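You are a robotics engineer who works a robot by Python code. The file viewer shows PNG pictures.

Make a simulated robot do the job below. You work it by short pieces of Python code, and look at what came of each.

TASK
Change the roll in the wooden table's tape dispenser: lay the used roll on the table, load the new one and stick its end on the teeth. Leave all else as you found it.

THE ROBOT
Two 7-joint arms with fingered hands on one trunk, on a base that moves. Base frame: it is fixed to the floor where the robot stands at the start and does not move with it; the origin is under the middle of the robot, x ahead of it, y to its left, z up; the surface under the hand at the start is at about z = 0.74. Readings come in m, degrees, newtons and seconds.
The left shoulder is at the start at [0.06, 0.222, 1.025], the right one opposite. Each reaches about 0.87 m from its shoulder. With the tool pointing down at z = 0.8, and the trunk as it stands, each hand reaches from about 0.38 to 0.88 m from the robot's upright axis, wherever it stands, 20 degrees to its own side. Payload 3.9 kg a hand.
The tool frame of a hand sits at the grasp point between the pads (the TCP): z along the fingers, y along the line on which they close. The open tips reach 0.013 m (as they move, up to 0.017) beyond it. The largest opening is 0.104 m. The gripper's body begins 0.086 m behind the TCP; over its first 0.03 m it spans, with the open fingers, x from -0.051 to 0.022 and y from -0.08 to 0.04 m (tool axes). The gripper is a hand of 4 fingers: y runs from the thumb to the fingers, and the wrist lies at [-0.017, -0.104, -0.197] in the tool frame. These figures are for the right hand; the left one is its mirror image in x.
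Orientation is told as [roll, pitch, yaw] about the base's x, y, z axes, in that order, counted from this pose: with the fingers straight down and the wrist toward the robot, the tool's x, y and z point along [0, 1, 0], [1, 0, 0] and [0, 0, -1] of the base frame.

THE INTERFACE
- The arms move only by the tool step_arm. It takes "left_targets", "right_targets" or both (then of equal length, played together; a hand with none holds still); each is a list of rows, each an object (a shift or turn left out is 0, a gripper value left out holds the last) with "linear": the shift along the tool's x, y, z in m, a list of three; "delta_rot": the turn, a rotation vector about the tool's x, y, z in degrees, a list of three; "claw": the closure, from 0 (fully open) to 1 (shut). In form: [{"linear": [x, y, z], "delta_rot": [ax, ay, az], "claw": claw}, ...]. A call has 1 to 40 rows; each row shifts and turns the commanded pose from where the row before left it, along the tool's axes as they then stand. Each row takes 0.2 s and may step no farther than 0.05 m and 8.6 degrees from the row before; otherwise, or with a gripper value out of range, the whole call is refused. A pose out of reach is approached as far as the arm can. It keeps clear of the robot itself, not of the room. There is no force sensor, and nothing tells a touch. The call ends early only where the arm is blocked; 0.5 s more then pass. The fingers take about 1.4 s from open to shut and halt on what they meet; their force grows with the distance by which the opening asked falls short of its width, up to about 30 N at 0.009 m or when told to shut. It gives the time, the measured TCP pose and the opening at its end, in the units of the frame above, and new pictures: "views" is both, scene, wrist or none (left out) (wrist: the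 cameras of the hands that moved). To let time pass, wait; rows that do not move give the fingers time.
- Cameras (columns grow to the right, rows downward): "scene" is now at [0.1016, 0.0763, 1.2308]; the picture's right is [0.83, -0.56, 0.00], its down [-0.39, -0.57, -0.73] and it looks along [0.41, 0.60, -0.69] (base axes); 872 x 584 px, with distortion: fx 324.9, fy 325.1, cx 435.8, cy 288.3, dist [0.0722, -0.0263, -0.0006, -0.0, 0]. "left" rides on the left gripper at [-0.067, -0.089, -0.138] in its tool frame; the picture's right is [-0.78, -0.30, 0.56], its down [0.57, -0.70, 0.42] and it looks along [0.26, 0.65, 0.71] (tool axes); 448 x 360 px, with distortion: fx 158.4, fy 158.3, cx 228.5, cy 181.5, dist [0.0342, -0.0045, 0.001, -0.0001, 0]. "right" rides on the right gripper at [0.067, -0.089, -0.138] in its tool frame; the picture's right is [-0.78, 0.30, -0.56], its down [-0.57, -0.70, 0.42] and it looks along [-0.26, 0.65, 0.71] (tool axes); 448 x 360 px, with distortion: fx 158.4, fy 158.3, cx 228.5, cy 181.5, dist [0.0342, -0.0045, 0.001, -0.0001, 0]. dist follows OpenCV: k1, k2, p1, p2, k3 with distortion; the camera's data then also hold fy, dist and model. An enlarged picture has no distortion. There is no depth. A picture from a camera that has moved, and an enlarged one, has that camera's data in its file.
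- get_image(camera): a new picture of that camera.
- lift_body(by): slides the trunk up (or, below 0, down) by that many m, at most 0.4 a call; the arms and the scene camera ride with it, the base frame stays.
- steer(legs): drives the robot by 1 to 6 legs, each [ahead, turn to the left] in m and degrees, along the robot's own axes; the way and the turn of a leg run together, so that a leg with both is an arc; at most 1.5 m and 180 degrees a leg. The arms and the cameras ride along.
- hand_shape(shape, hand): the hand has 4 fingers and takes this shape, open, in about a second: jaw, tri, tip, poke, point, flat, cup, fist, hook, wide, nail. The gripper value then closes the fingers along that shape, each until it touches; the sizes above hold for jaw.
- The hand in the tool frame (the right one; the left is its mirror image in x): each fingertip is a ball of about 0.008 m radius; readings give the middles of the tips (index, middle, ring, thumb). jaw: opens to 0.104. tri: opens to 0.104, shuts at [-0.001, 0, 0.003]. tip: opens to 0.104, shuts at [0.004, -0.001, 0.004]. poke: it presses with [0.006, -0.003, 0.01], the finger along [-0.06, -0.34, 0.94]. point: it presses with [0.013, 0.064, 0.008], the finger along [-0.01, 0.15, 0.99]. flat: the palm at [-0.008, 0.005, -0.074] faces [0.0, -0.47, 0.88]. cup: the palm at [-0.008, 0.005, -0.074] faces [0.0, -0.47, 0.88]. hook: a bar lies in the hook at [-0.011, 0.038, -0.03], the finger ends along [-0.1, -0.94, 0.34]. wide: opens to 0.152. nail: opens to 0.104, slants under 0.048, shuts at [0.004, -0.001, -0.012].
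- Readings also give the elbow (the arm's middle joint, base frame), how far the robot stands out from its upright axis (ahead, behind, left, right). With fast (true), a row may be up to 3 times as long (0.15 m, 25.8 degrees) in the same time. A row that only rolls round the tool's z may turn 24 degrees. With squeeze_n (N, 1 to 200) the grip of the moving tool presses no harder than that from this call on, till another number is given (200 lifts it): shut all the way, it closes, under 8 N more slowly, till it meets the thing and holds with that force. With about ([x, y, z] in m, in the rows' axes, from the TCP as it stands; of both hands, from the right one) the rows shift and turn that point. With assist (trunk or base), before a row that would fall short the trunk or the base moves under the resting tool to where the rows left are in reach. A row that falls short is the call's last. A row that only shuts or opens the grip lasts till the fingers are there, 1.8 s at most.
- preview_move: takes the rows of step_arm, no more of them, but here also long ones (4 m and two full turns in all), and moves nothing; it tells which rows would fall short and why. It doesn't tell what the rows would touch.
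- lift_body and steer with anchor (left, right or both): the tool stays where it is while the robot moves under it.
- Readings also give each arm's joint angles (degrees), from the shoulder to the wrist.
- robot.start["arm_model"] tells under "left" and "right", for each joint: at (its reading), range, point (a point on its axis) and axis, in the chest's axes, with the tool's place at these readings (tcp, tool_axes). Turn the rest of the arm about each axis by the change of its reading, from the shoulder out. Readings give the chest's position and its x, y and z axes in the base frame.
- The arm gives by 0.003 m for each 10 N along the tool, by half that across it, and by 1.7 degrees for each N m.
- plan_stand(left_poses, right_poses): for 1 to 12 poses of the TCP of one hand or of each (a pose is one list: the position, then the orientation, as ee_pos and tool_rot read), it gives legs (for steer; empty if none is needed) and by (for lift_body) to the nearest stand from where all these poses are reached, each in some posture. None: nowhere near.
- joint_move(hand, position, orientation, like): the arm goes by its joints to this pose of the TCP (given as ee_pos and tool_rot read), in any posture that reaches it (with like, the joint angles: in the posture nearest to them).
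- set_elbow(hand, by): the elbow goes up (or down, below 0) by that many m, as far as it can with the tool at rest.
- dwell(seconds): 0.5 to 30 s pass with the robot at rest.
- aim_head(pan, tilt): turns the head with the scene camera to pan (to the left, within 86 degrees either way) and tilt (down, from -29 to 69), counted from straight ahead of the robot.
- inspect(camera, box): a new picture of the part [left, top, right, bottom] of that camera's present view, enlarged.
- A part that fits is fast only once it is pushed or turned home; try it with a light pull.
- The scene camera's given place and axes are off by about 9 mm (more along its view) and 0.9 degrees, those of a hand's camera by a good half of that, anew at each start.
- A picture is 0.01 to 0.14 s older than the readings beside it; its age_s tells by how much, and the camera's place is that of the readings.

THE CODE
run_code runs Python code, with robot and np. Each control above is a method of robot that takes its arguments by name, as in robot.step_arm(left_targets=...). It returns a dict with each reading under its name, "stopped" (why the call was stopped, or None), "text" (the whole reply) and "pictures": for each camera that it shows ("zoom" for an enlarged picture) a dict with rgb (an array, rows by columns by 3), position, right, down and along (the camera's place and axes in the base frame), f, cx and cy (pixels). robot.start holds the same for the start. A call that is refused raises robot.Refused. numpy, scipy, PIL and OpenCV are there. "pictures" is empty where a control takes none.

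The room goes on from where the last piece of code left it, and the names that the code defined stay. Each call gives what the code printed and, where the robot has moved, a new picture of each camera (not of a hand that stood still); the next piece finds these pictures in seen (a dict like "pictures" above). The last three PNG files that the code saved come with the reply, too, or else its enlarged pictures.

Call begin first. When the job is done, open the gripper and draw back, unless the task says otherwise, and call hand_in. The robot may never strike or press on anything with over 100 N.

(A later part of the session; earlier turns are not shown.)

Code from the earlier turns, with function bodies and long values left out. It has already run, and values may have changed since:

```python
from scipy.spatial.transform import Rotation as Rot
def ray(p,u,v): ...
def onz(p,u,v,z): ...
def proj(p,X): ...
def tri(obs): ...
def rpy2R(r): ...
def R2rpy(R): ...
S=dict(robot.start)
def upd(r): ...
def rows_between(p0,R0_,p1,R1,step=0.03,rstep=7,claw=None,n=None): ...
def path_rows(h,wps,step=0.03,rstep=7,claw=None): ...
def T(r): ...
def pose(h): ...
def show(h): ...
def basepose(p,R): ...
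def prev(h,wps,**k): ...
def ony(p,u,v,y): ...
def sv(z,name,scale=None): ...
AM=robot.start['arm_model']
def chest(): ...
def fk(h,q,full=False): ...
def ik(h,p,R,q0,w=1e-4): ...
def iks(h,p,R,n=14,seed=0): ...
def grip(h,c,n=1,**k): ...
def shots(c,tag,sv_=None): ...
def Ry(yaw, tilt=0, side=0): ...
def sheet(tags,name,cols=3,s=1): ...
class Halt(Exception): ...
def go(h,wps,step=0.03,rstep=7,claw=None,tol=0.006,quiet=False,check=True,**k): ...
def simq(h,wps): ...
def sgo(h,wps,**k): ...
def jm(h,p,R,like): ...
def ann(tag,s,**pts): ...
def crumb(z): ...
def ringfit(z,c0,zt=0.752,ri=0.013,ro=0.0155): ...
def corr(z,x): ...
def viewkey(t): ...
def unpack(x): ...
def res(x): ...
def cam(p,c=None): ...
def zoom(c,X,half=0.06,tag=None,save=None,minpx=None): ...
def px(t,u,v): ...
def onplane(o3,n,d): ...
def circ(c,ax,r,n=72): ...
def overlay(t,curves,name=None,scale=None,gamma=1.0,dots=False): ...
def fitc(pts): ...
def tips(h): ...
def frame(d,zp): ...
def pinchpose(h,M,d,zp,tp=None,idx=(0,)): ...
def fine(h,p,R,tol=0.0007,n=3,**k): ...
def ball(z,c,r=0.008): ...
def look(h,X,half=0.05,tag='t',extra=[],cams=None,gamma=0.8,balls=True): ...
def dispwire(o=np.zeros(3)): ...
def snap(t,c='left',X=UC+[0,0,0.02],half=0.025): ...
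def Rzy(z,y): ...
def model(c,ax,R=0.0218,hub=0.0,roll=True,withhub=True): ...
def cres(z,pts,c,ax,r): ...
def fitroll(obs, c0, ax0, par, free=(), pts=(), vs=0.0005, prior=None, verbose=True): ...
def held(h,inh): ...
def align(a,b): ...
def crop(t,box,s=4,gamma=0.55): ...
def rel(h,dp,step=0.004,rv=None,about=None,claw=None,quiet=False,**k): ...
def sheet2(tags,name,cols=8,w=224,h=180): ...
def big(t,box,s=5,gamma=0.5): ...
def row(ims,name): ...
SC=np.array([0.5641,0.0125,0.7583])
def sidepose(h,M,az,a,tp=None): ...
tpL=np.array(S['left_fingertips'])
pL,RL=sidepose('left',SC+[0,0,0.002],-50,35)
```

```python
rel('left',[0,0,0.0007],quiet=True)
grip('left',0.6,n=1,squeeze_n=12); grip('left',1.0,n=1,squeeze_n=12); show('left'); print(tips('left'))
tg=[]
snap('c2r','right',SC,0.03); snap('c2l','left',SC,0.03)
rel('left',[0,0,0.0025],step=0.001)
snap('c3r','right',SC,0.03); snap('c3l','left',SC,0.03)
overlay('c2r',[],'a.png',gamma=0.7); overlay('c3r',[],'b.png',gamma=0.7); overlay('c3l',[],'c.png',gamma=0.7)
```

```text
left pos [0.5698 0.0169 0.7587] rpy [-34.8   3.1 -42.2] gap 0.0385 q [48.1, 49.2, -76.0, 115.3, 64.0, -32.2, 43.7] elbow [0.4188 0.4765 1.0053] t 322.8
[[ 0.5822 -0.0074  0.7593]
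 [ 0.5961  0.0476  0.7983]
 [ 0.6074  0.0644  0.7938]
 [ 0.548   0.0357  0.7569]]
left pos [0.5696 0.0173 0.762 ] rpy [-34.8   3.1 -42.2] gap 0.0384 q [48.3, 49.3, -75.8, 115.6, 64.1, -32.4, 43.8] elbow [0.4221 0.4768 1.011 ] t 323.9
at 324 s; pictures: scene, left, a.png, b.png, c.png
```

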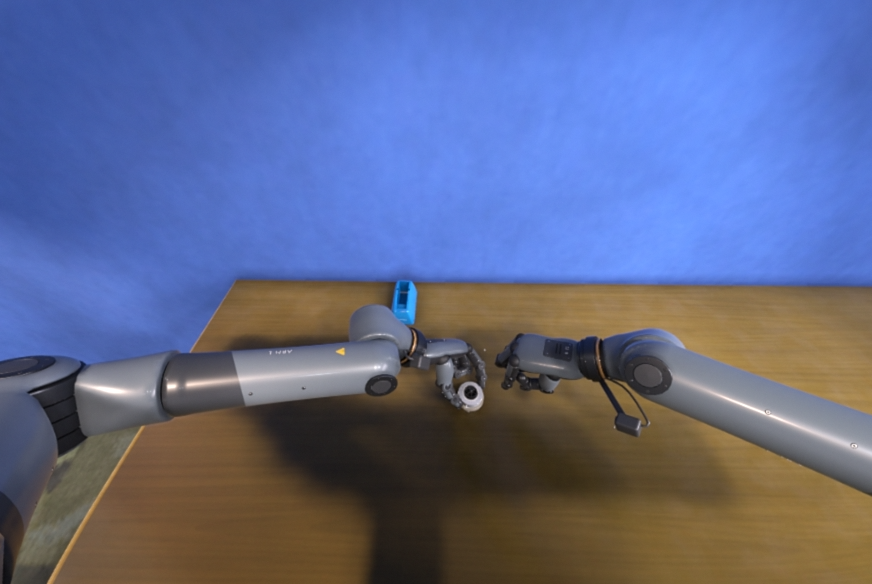

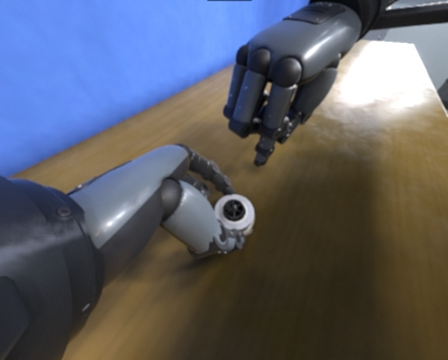

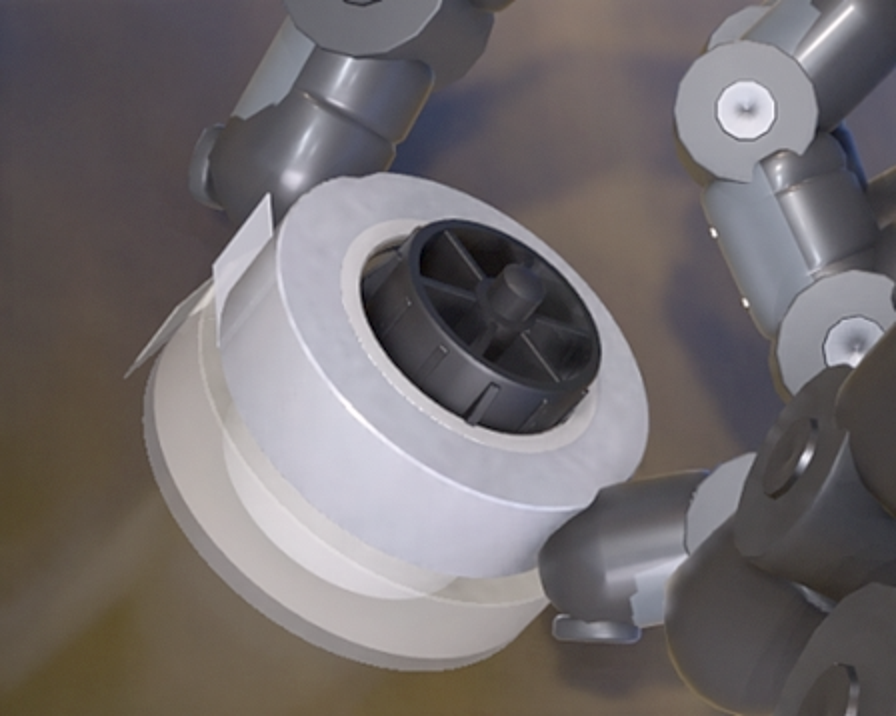

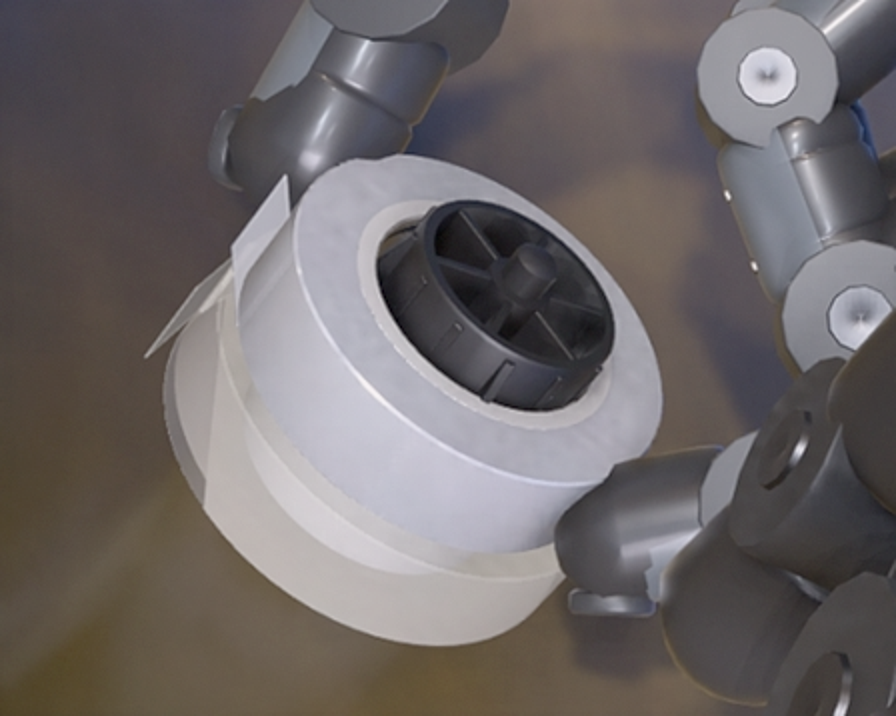

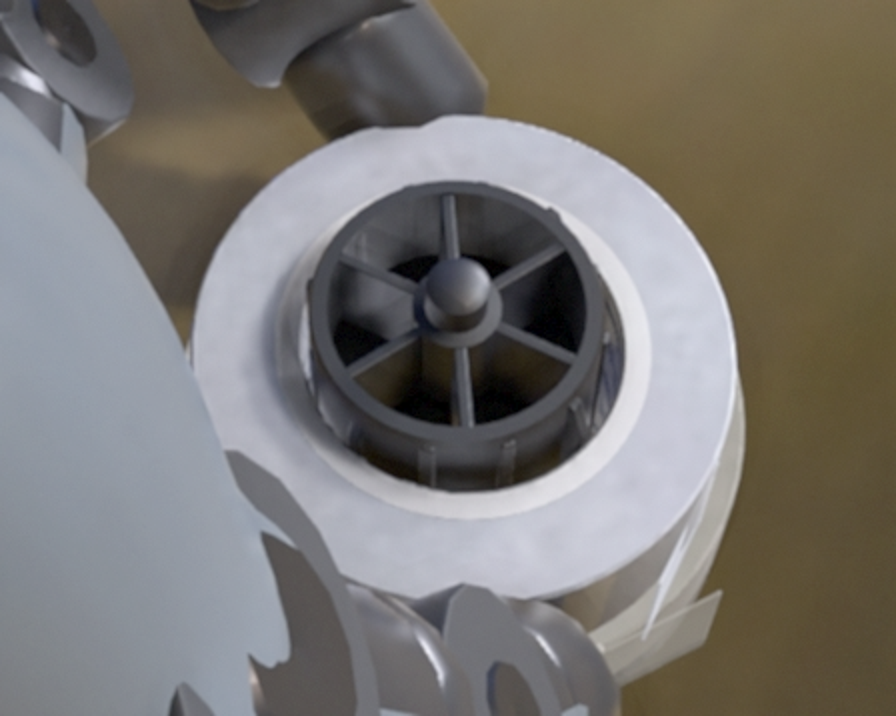

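```python
rel('left',[0,0,-0.0027],step=0.001)
tpc=np.array(S['left_fingertips']); print(tpc)
grip('left',0.52,n=1); 
pL,RL=sidepose('left',np.array([0.5645,0.0132,0.7608]),-50,35,tpc)
fine('left',pL,RL,step=0.002)
print(tips('left'))
grip('left',0.6,n=1,squeeze_n=22); grip('left',1.0,n=1,squeeze_n=22); show('left'); print(tips('left'))
look('left',SC,0.03,'c4',cams=['left','right','scene'])
```

```text
left pos [0.5695 0.0175 0.7597] rpy [-34.8   3.1 -42.2] gap 0.0384 q [48.1, 49.1, -76.0, 115.2, 64.1, -32.3, 43.6] elbow [0.4213 0.4742 1.0063] t 324.6
[[-0.0091  0.0254  0.0039]
 [ 0.0109 -0.0021 -0.0572]
 [ 0.0295 -0.0051 -0.0639]
 [ 0.0013 -0.0286  0.0032]]
left pos [0.5694 0.0154 0.7621] rpy [-34.7   5.6 -40.7] gap 0.0496 q [48.9, 48.5, -75.6, 115.2, 63.9, -35.1, 46.7] elbow [0.4256 0.4704 1.0035] t 328.3
[[ 0.5859 -0.0128  0.7616]
 [ 0.5923  0.0416  0.7936]
 [ 0.603   0.0605  0.7899]
 [ 0.5437  0.0368  0.7623]]
left pos [0.569  0.0158 0.7616] rpy [-34.7   5.6 -40.7] gap 0.0368 q [48.9, 48.5, -75.6, 115.3, 63.7, -35.1, 46.8] elbow [0.4241 0.4716 1.0051] t 330.1
[[ 0.5826 -0.0088  0.761 ]
 [ 0.5975  0.0465  0.802 ]
 [ 0.6072  0.0626  0.7964]
 [ 0.5483  0.0338  0.7608]]
at 330 s; pictures: scene, a.png, b.png, c.png
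```

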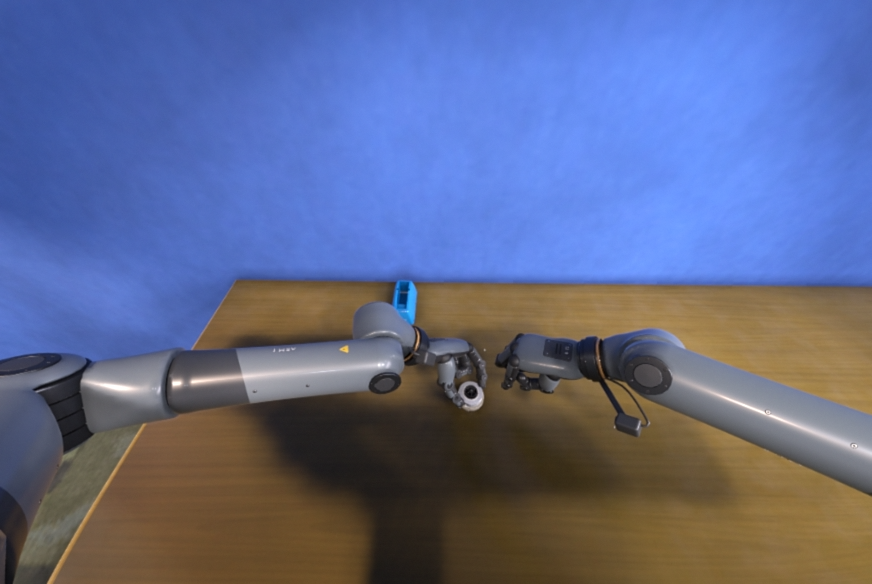

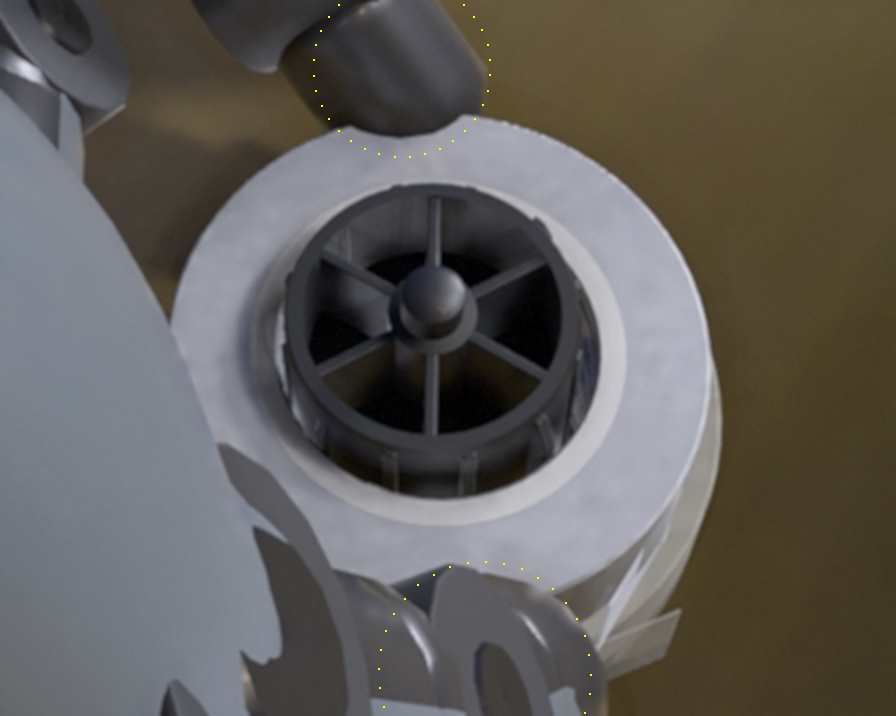

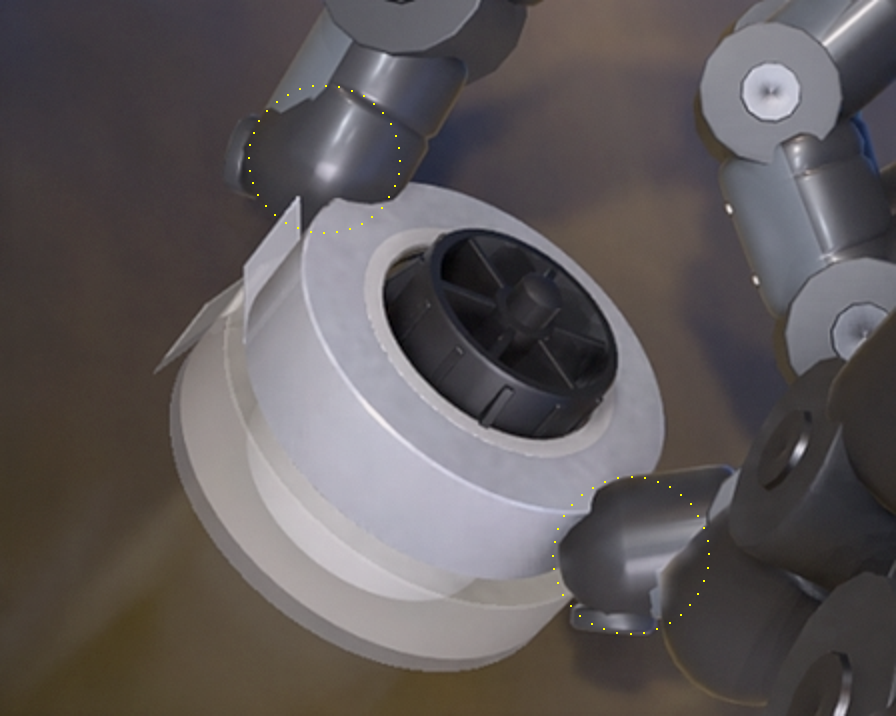

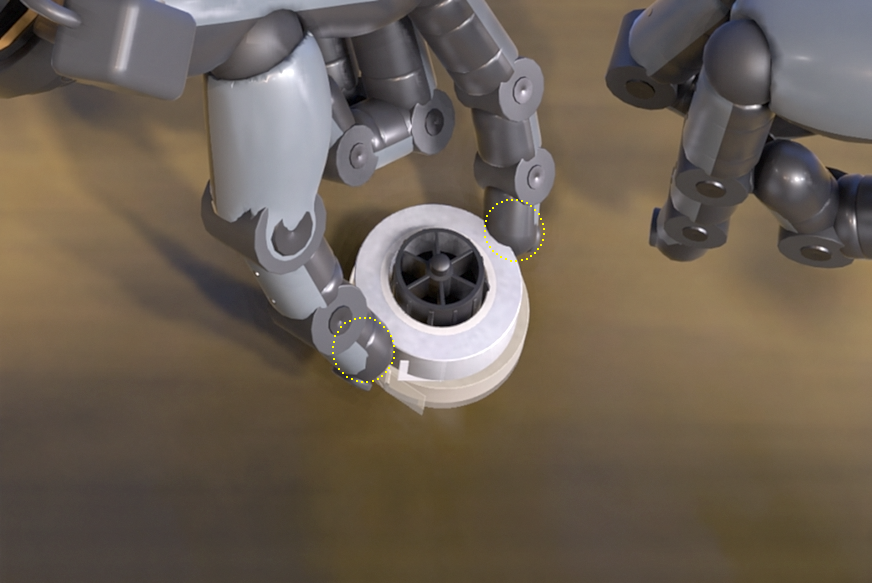

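```python
print(np.array(S['right_fingertips']))
pl,Rl=pose('left'); c0=np.array([0.5655,0.0128,0.7583])
def pokepose(tip,yaw,tilt,side=0):
    R=Ry(yaw,tilt,side); return np.array(tip)-R@np.array(S['right_fingertips'][0]),R
for tgt,dz in (((0.64,0.07),15),((0.65,0.05),20),((0.64,0.05),25),((0.62,0.08),25)):
    Q=Rot.from_euler('z',dz,degrees=True).as_matrix(); c1=np.array([*tgt,0.7583])
    p1=c1+Q@(pl-c0); R1=Q@Rl
    q,e=simq('left',[(p1,R1)])[-1]; print(tgt,dz,'L',np.round(q),round(e,4),fk('left',q,True)[2][3].round(2))
    for yaw in (40+dz,50+dz):
        p,R=pokepose(c1+[0,0,0.022],yaw,35); q,e=simq('right',[(p,R)])[-1]; print('    R',yaw,np.round(q),round(e,4),fk('right',q,True)[2][3].round(2))
```

```text
[[ 0.0072  0.0003  0.0018]
 [-0.0119 -0.0031 -0.0452]
 [-0.0297 -0.0073 -0.0541]
 [ 0.0069 -0.0039 -0.0403]]
(0.64, 0.07) 15 L [ 45.  53. -71. 111.  60. -33.  55.] 0.0 [0.41 0.49 1.01]
    R 55 [  6.  42. -39. 119.  49. -22. -14.] 0.0002 [ 0.26 -0.32  0.9 ]
    R 65 [ 22.  55. -49. 117.  84. -16. -35.] 0.0001 [ 0.33 -0.36  0.96]
(0.65, 0.05) 20 L [ 43.  48. -68. 109.  49. -36.  65.] 0.0 [0.41 0.48 0.99]
    R 60 [ 14.  52. -42. 117.  74. -18. -28.] 0.0 [ 0.3  -0.35  0.94]
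    R 70 [ 20.  52. -39. 111. 104. -29. -55.] 0.0 [ 0.32 -0.35  0.95]
(0.64, 0.05) 25 L [ 37.  48. -65. 113.  39. -40.  73.] 0.0 [0.39 0.48 0.97]
    R 65 [ 18.  55. -43. 117.  92. -20. -43.] 0.0 [ 0.31 -0.36  0.96]
    R 75 [ 20.  51. -38. 109. 109. -35. -62.] 0.0001 [ 0.33 -0.35  0.95]
(0.62, 0.08) 25 L [ 33.  54. -64. 118.  39. -38.  72.] 0.0 [0.36 0.51 0.98]
    R 65 [ 17.  53. -48. 120.  73. -17. -28.] 0.0 [ 0.31 -0.35  0.95]
    R 75 [ 26.  55. -48. 114. 109. -25. -58.] 0.0001 [ 0.34 -0.35  0.97]
at 330 s; pictures: none, as the robot has not moved
```

```python
go('right',[(np.array([0.59,-0.075,0.81]),Ry(65,35))])
pl,Rl=pose('left'); dz=20; Q=Rot.from_euler('z',dz,degrees=True).as_matrix(); c1=np.array([0.64,0.058,0.7583])
p1=c1+Q@(pl-c0); R1=Q@Rl
go('left',[(pl+[0,0,0.003],Rl)],step=0.0015,quiet=True)
go('left',[(p1+[0,0,0.003],R1)],step=0.012,rstep=3)
go('right',[(np.array([0.625,0.0,0.795]),Ry(65,35))])
look('left',c1,0.03,'c5',cams=['left','right','scene'],balls=False)
```

```text
right pos [ 0.5896 -0.0728  0.8097] rpy [ -0.6 -35.1  65.4] gap 0.0 q [-5.8, 69.6, -15.6, 124.0, 125.0, -31.2, -70.1] elbow [ 0.2203 -0.4104  1.0124] t 331.2
left pos [0.6421 0.0611 0.7657] rpy [-34.5   5.7 -21. ] gap 0.0363 q [42.4, 51.4, -69.0, 112.6, 49.0, -35.7, 65.9] elbow [0.3998 0.4911 0.9952] t 334.4
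right pos [ 0.6267 -0.0004  0.7954] rpy [  0.2 -34.7  65.1] gap 0.0 q [12.7, 64.1, -36.3, 121.1, 108.2, -21.9, -54.7] elbow [ 0.2877 -0.3896  0.9918] t 335.5
at 336 s; pictures: scene, right, left, a.png, b.png, c.png
```

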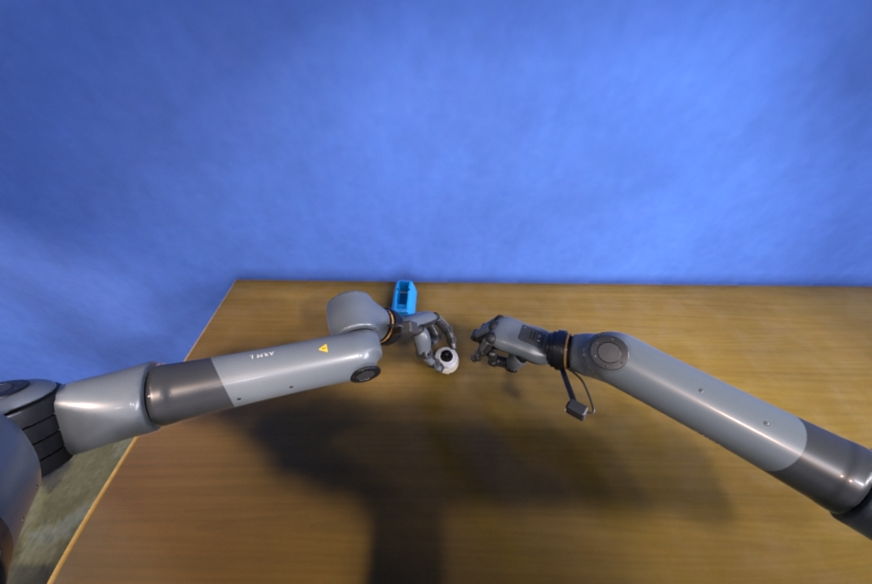

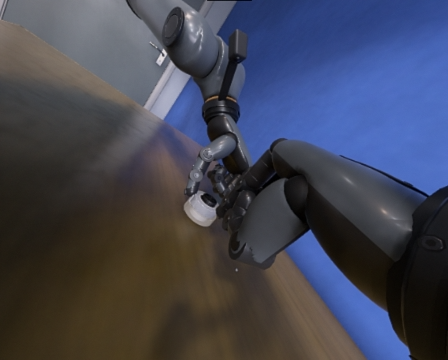

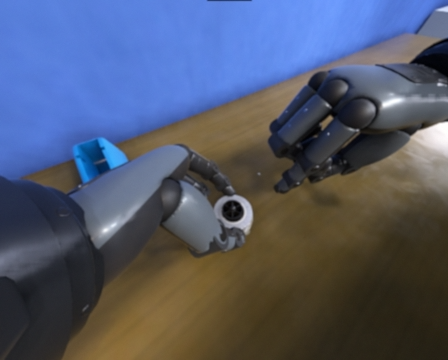

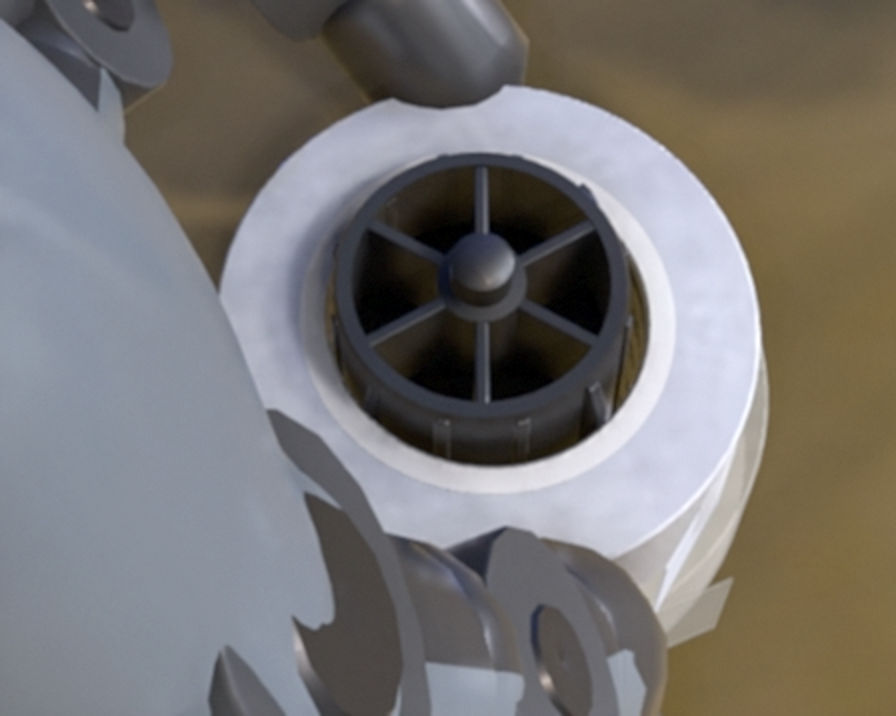

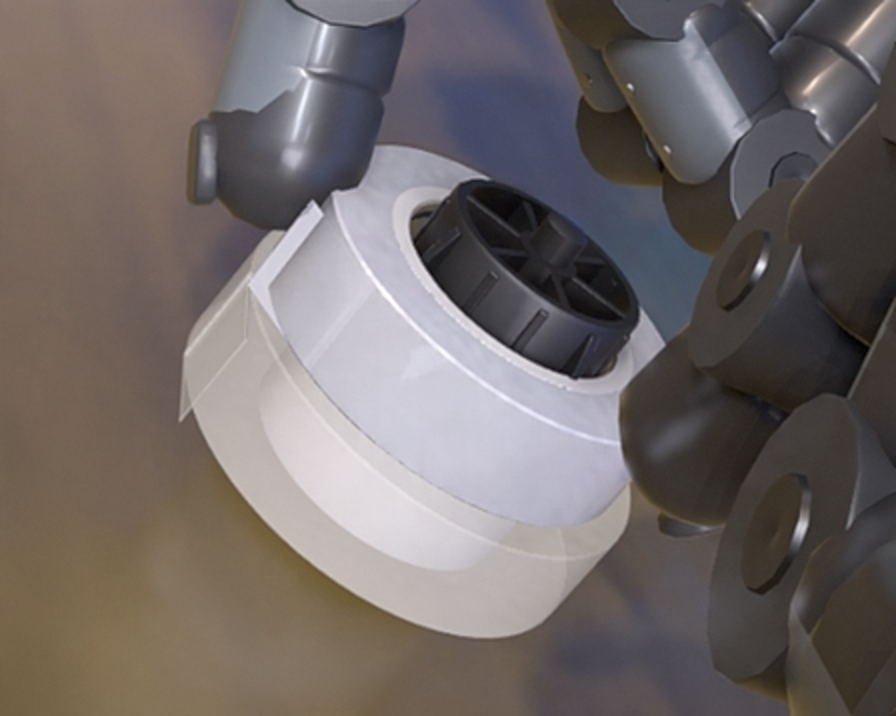

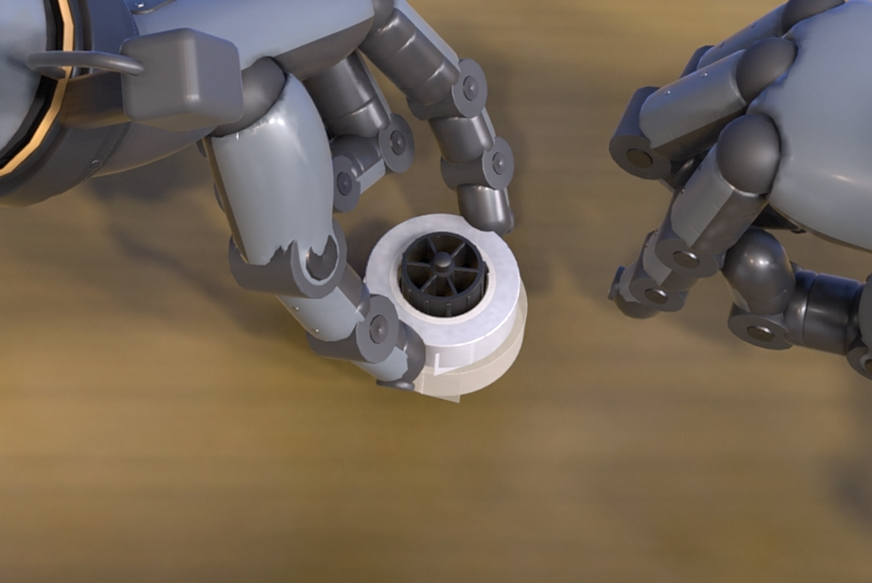

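```python
rel('left',[0,0,-0.0032],step=0.0012)
X=np.array([0.655,0.03,0.80])
zoom('left',X,0.055,'c6l'); zoom('scene',X,0.055,'c6s'); zoom('right',X+[0,0.03,0],0.055,'c6r')
overlay('c6l',[],'a.png',gamma=0.7); overlay('c6s',[],'b.png',gamma=0.7); overlay('c6r',[],'c.png',gamma=0.7)
```

```text
left pos [0.6408 0.0596 0.7623] rpy [-34.7   5.7 -21. ] gap 0.0363 q [42.1, 50.9, -69.1, 112.2, 48.6, -35.5, 65.9] elbow [0.4019 0.4897 0.9919] t 336.7
at 337 s; pictures: scene, left, a.png, b.png, c.png
```

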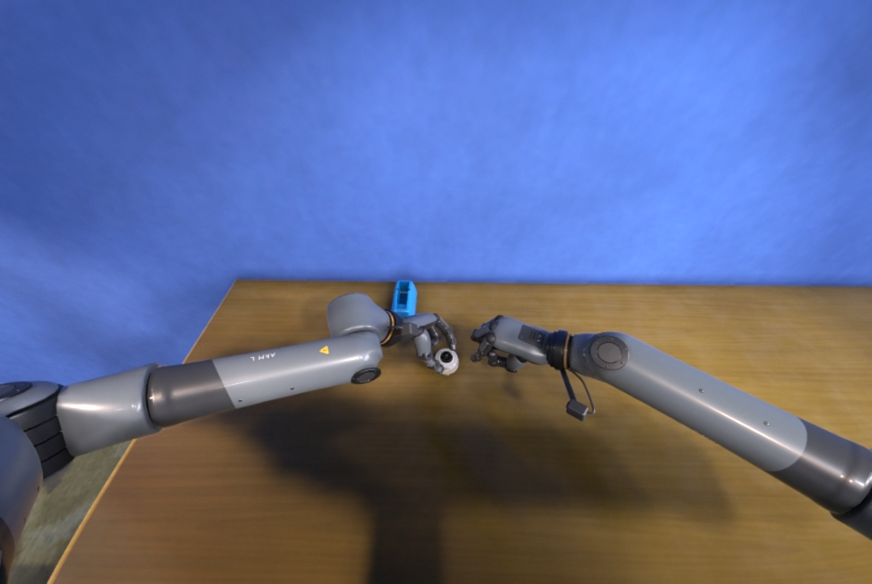

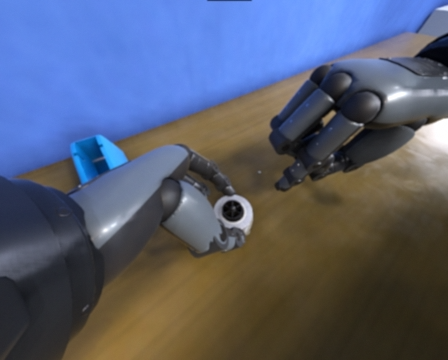

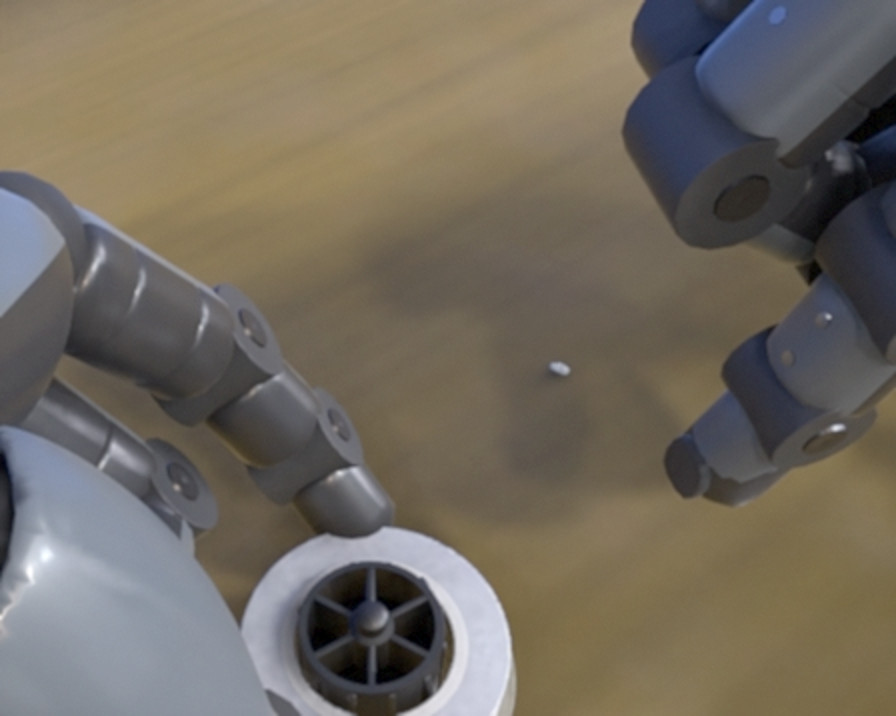

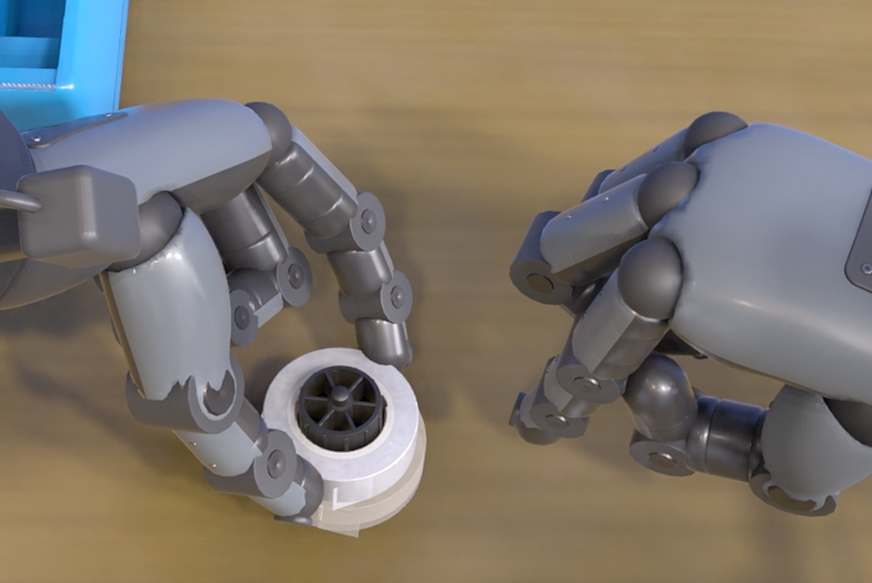

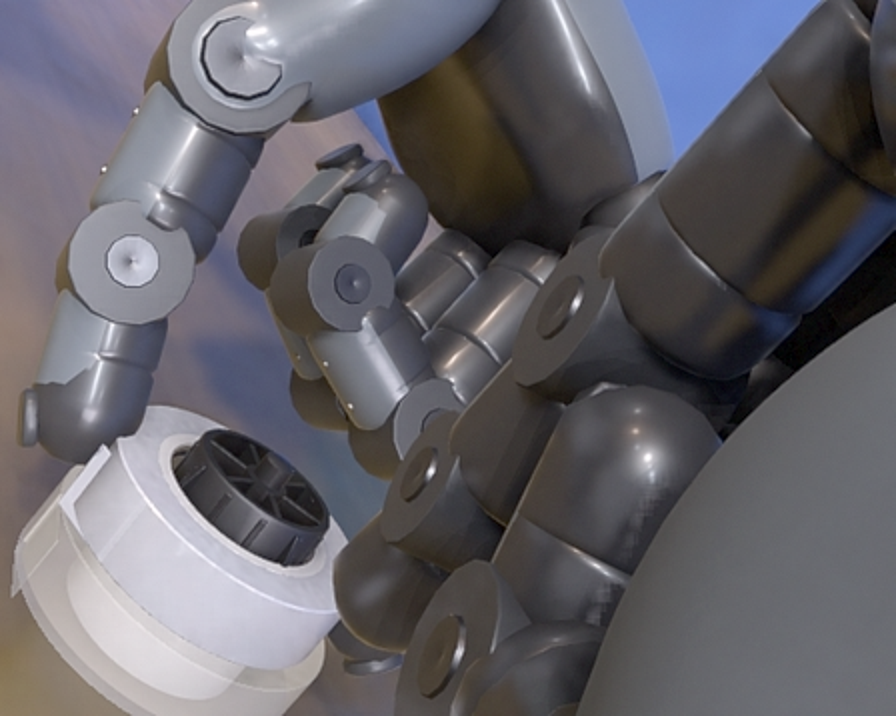

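```python
def t2(a,b,ta='c6l',tb='c6s'):
    X,e=tri([px(ta,*a),px(tb,*b)]); return X
K={}
K['RmPIP']=t2((742,198),(540,282)); K['RiDIP']=t2((825,437),(560,421))
K['LiPIP']=t2((252,327),(369,221)); K['LiDIP']=t2((340,424),(398,296)); K['LmPIP']=t2((182,480),(296,276))
K['pin']=t2((372,615),(340,394))
K['LtIP']=t2((133,260),(277,463),'c6r'); K['LtMP']=t2((240,55),(218,400),'c6r')
K['pin2']=t2((275,468),(340,394),'c6r')
for k,v in K.items(): print(k,v.round(4))
pr,Rr=pose('right'); print('right tip',tips('right')[0]); print('RmPIP tool',Rr.T@(K['RmPIP']-pr))
m=Rr.T@(K['RmPIP']-pr); pts_r=[m+[-0.008,0,0],m+[-0.030,0,-0.004]]
pin=(K['pin']+K['pin2'])/2
tl=tips('left'); segs=[(tl[0],K['LiDIP']+[0,0.005,-0.005]),(K['LiDIP']+[0,0.005,-0.005],K['LiPIP']+[0,0.005,-0.005]),(K['LiPIP']+[0,0.005,-0.005],K['LiPIP']+[0.005,0.035,0.03]),(tl[3],K['LtIP']+[0,0.005,-0.005]),(K['LtIP']+[0,0.005,-0.005],K['LtMP']+[0,0.005,-0.005])]
def dseg(x,a,b):
    t=np.clip((x-a)@(b-a)/((b-a)@(b-a)),0,1); return np.linalg.norm(x-a-t*(b-a))
for yaw,tilt,side in ((65,35,0),(65,35,-15),(65,35,15),(65,42,-15),(80,35,0),(80,40,-10)):
    p,R=pokepose(pin+[0,0,0.007],yaw,tilt,side)
    print(yaw,tilt,side,[[round(min(dseg(p+R@x-[0,0,up],*s) for s in segs)*1e3) for x in pts_r] for up in(0,0.014)],np.round(simq('right',[(p,R)])[-1][0]))
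```

```text
RmPIP [0.6322 0.008  0.8377]
RiDIP [0.6103 0.0014 0.8063]
LiPIP [0.6819 0.0493 0.7976]
LiDIP [0.6696 0.0404 0.7782]
LmPIP [0.6714 0.0703 0.785 ]
pin [0.6385 0.0578 0.7752]
LtIP [0.6091 0.0759 0.7863]
LtMP [0.6105 0.0915 0.8164]
pin2 [0.6394 0.0578 0.7733]
right tip [0.6198 0.0015 0.7937]
RmPIP tool [-0.0012  0.0345 -0.028 ]
65 35 0 [[31, 28], [26, 19]] [ 21.  57. -48. 117.  90. -17. -39.]
65 35 -15 [[39, 37], [35, 29]] [  0.  38. -35. 122.  46. -25. -29.]
65 35 15 [[23, 19], [18, 11]] [ 23.  50. -39. 104. 116. -38. -56.]
65 42 -15 [[43, 42], [38, 34]] [ -0.  41. -36. 121.  60. -15. -40.]
80 35 0 [[31, 21], [27, 12]] [ 24.  49. -39. 105. 114. -40. -66.]
80 40 -10 [[39, 32], [34, 23]] [ 16.  49. -35. 111. 112. -31. -74.]
at 337 s; pictures: none, as the robot has not moved
```

```python
pin=np.array([0.639,0.0578,0.7728])
p,R=pokepose(pin+[0,0,0.0125],65,36,-8)
go('right',[(p+[-0.008,-0.02,0.008],R),(p+[0,0,0.003],R)],step=0.008,rstep=3)
fine('right',p,R,step=0.003); print(tips('right')[0])
tr=tips('right')[0]
for c,nm in (('left','a.png'),('right','b.png'),('scene','c.png')):
    z=zoom(c,pin,0.03,'c7'+c[0]); overlay(z,[(ball(z,tr,0.0075),(255,255,0)),([pin],(255,0,0)),([pin+[0,0,0.0125]],(0,255,0))],nm,gamma=0.6)
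```

```text
right pos [0.6444 0.0543 0.7904] rpy [ -7.9 -36.2  64.9] gap 0.0 q [12.2, 52.2, -45.0, 120.8, 57.6, -14.2, -20.9] elbow [ 0.2894 -0.357   0.9405] t 338.7
right pos [0.6441 0.0546 0.7879] rpy [ -8.1 -35.7  65.1] gap 0.0 q [12.3, 51.9, -45.2, 120.4, 57.2, -14.5, -21.0] elbow [ 0.289  -0.3529  0.9398] t 340.2
[0.6387 0.0592 0.7858]
at 340 s; pictures: scene, right, a.png, b.png, c.png
```

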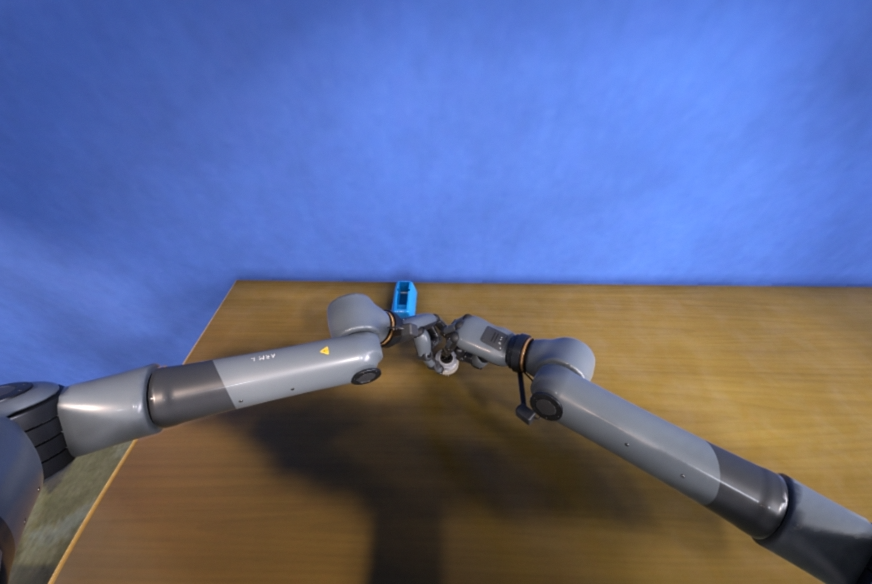

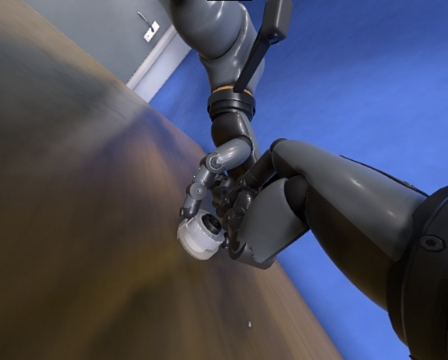

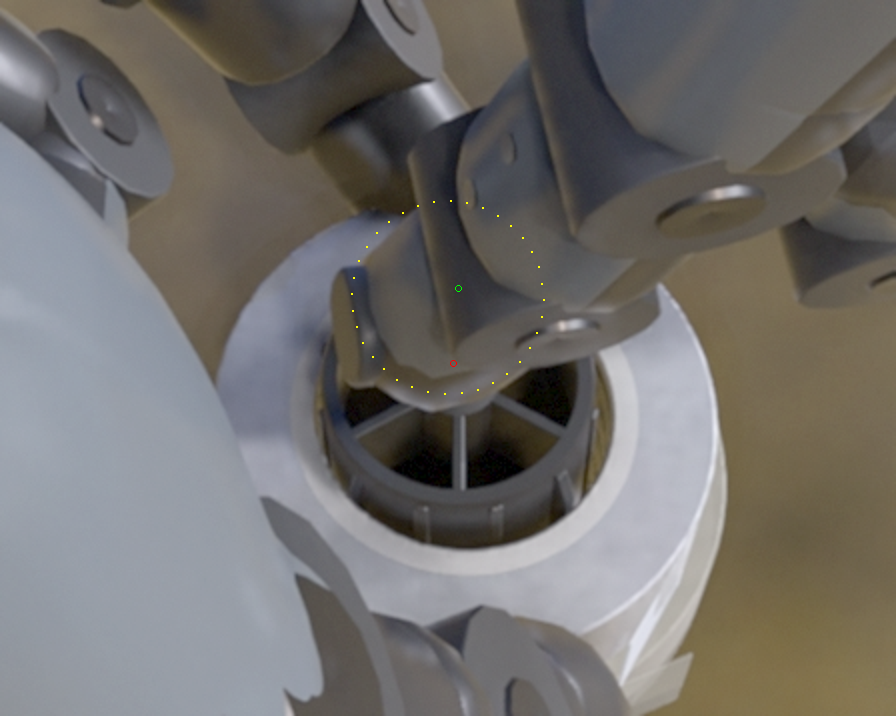

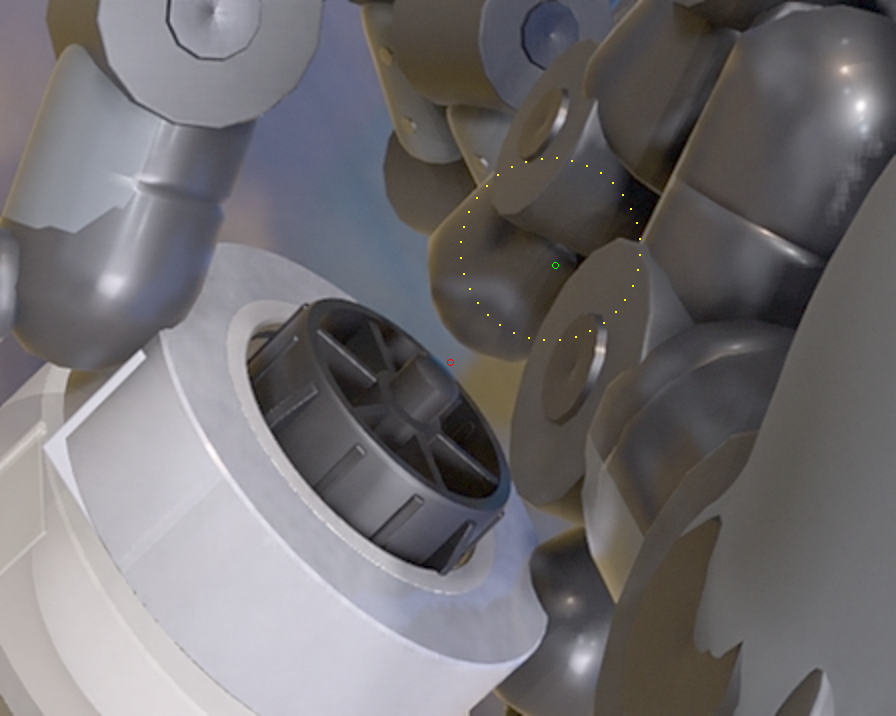

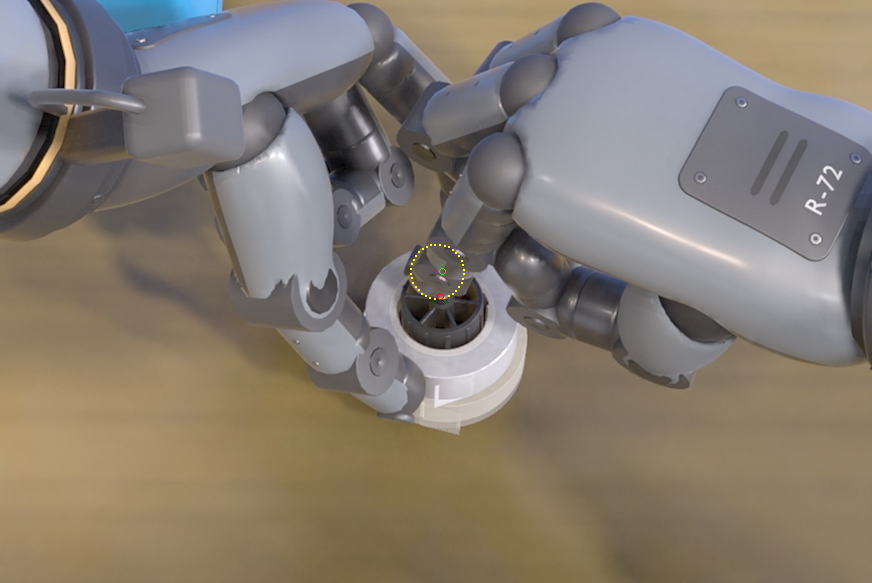

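```python
CM={'left':pose('left')[0].copy(),'right':pose('right')[0].copy()}
def mv(h,dp,step=0.002):
    rel(h,dp,step=step,quiet=True); CM[h]=CM[h]+np.array(dp,float)
def gauge(t=''):
    print(t,'L',np.round((CM['left']-pose('left')[0])*1e3,1),'z',pose('left')[0][2].round(4),'tips',tips('left')[[0,3],2].round(4),'| R',np.round((CM['right']-pose('right')[0])*1e3,1),'tip',tips('right')[0].round(4))
tg=[]; X=np.array([0.639,0.058,0.764])
mv('right',[0,-0.0008,-0.005]); gauge(); snap('d0','right',X,0.03)
for i in range(3):
    mv('right',[0,0,-0.002]); gauge()
snap('d1','right',X,0.03)
for i in range(4):
    mv('left',[0,0,0.0015]); gauge(); snap('d%d'%(i+2),'right',X,0.03)
sheet(tg,'a.png',3)
```

```text
L [ 0.1 -0.   0.2] z 0.7622 tips [0.7615 0.7627] | R [ 0.3 -0.8 -0.4] tip [0.6384 0.0592 0.7812]
 L [ 0.1 -0.1  0.5] z 0.7619 tips [0.7612 0.7626] | R [ 0.6  0.2 -1. ] tip [0.6395 0.0604 0.7792]
 L [-0.3 -2.2 -0.8] z 0.7632 tips [0.7625 0.7643] | R [ 0.8  0.5 -1.4] tip [0.6389 0.0588 0.778 ]
 L [-0.1 -1.9 -1.2] z 0.7636 tips [0.763 0.764] | R [-0.2  0.4 -1.9] tip [0.6408 0.0608 0.7767]
 L [ 1.   0.3 -0.7] z 0.7646 tips [0.764 0.765] | R [-0.3  0.1 -2. ] tip [0.6408 0.0594 0.7753]
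 L [1.1 0.2 0.3] z 0.7651 tips [0.7634 0.7664] | R [ 0.5 -1.2 -3.2] tip [0.6381 0.0602 0.7778]
 L [ 2.  -0.9  1.1] z 0.7658 tips [0.764  0.7672] | R [ 0.5 -1.4 -3.7] tip [0.639  0.0602 0.7772]
 L [ 1.6 -0.6  2.2] z 0.7662 tips [0.7643 0.7676] | R [-0.2 -1.3 -2.3] tip [0.6397 0.0601 0.7758]
at 345 s; pictures: scene, right, a.png
```

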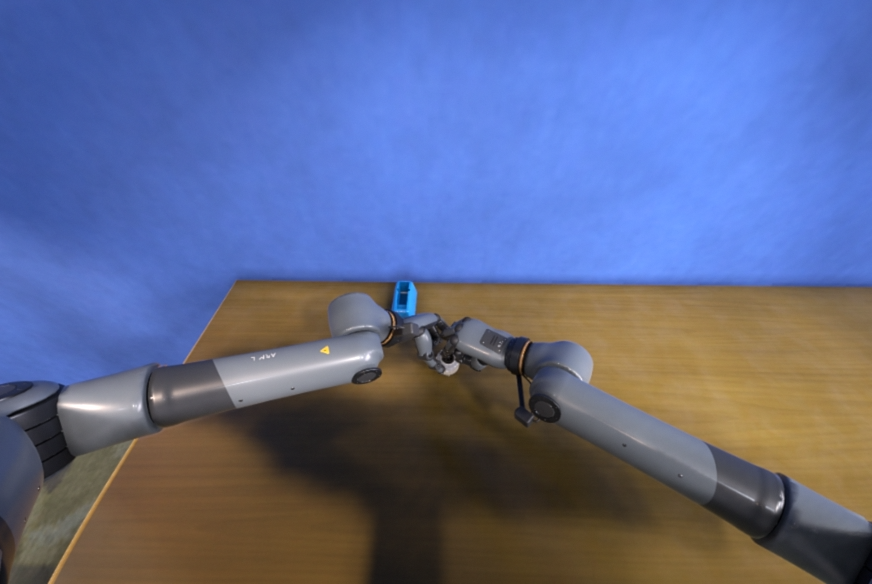

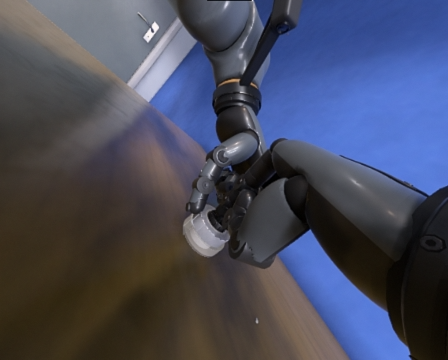

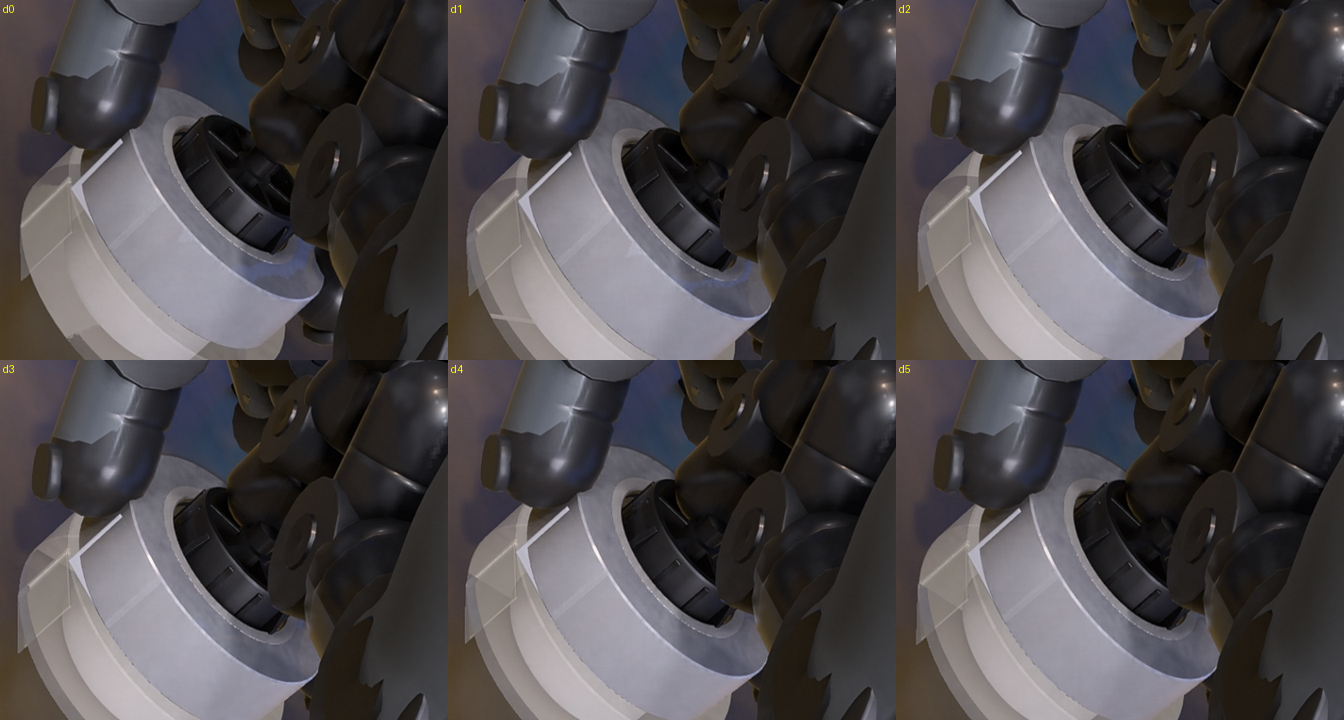

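```python
tr=tips('right')[0]
for c,nm in (('left','a.png'),('right','b.png'),('scene','c.png')):
    z=zoom(c,X,0.032,'c8'+c[0]); overlay(z,[(ball(z,tr,0.0075),(255,255,0))],nm,gamma=0.5)
print(S['right_fingertips'])
```

```text
[[0.0068, 0.0001, 0.0034], [-0.0119, -0.0031, -0.0452], [-0.0297, -0.0073, -0.0541], [0.0065, -0.0045, -0.0398]]
at 345 s; pictures: a.png, b.png, c.png
```

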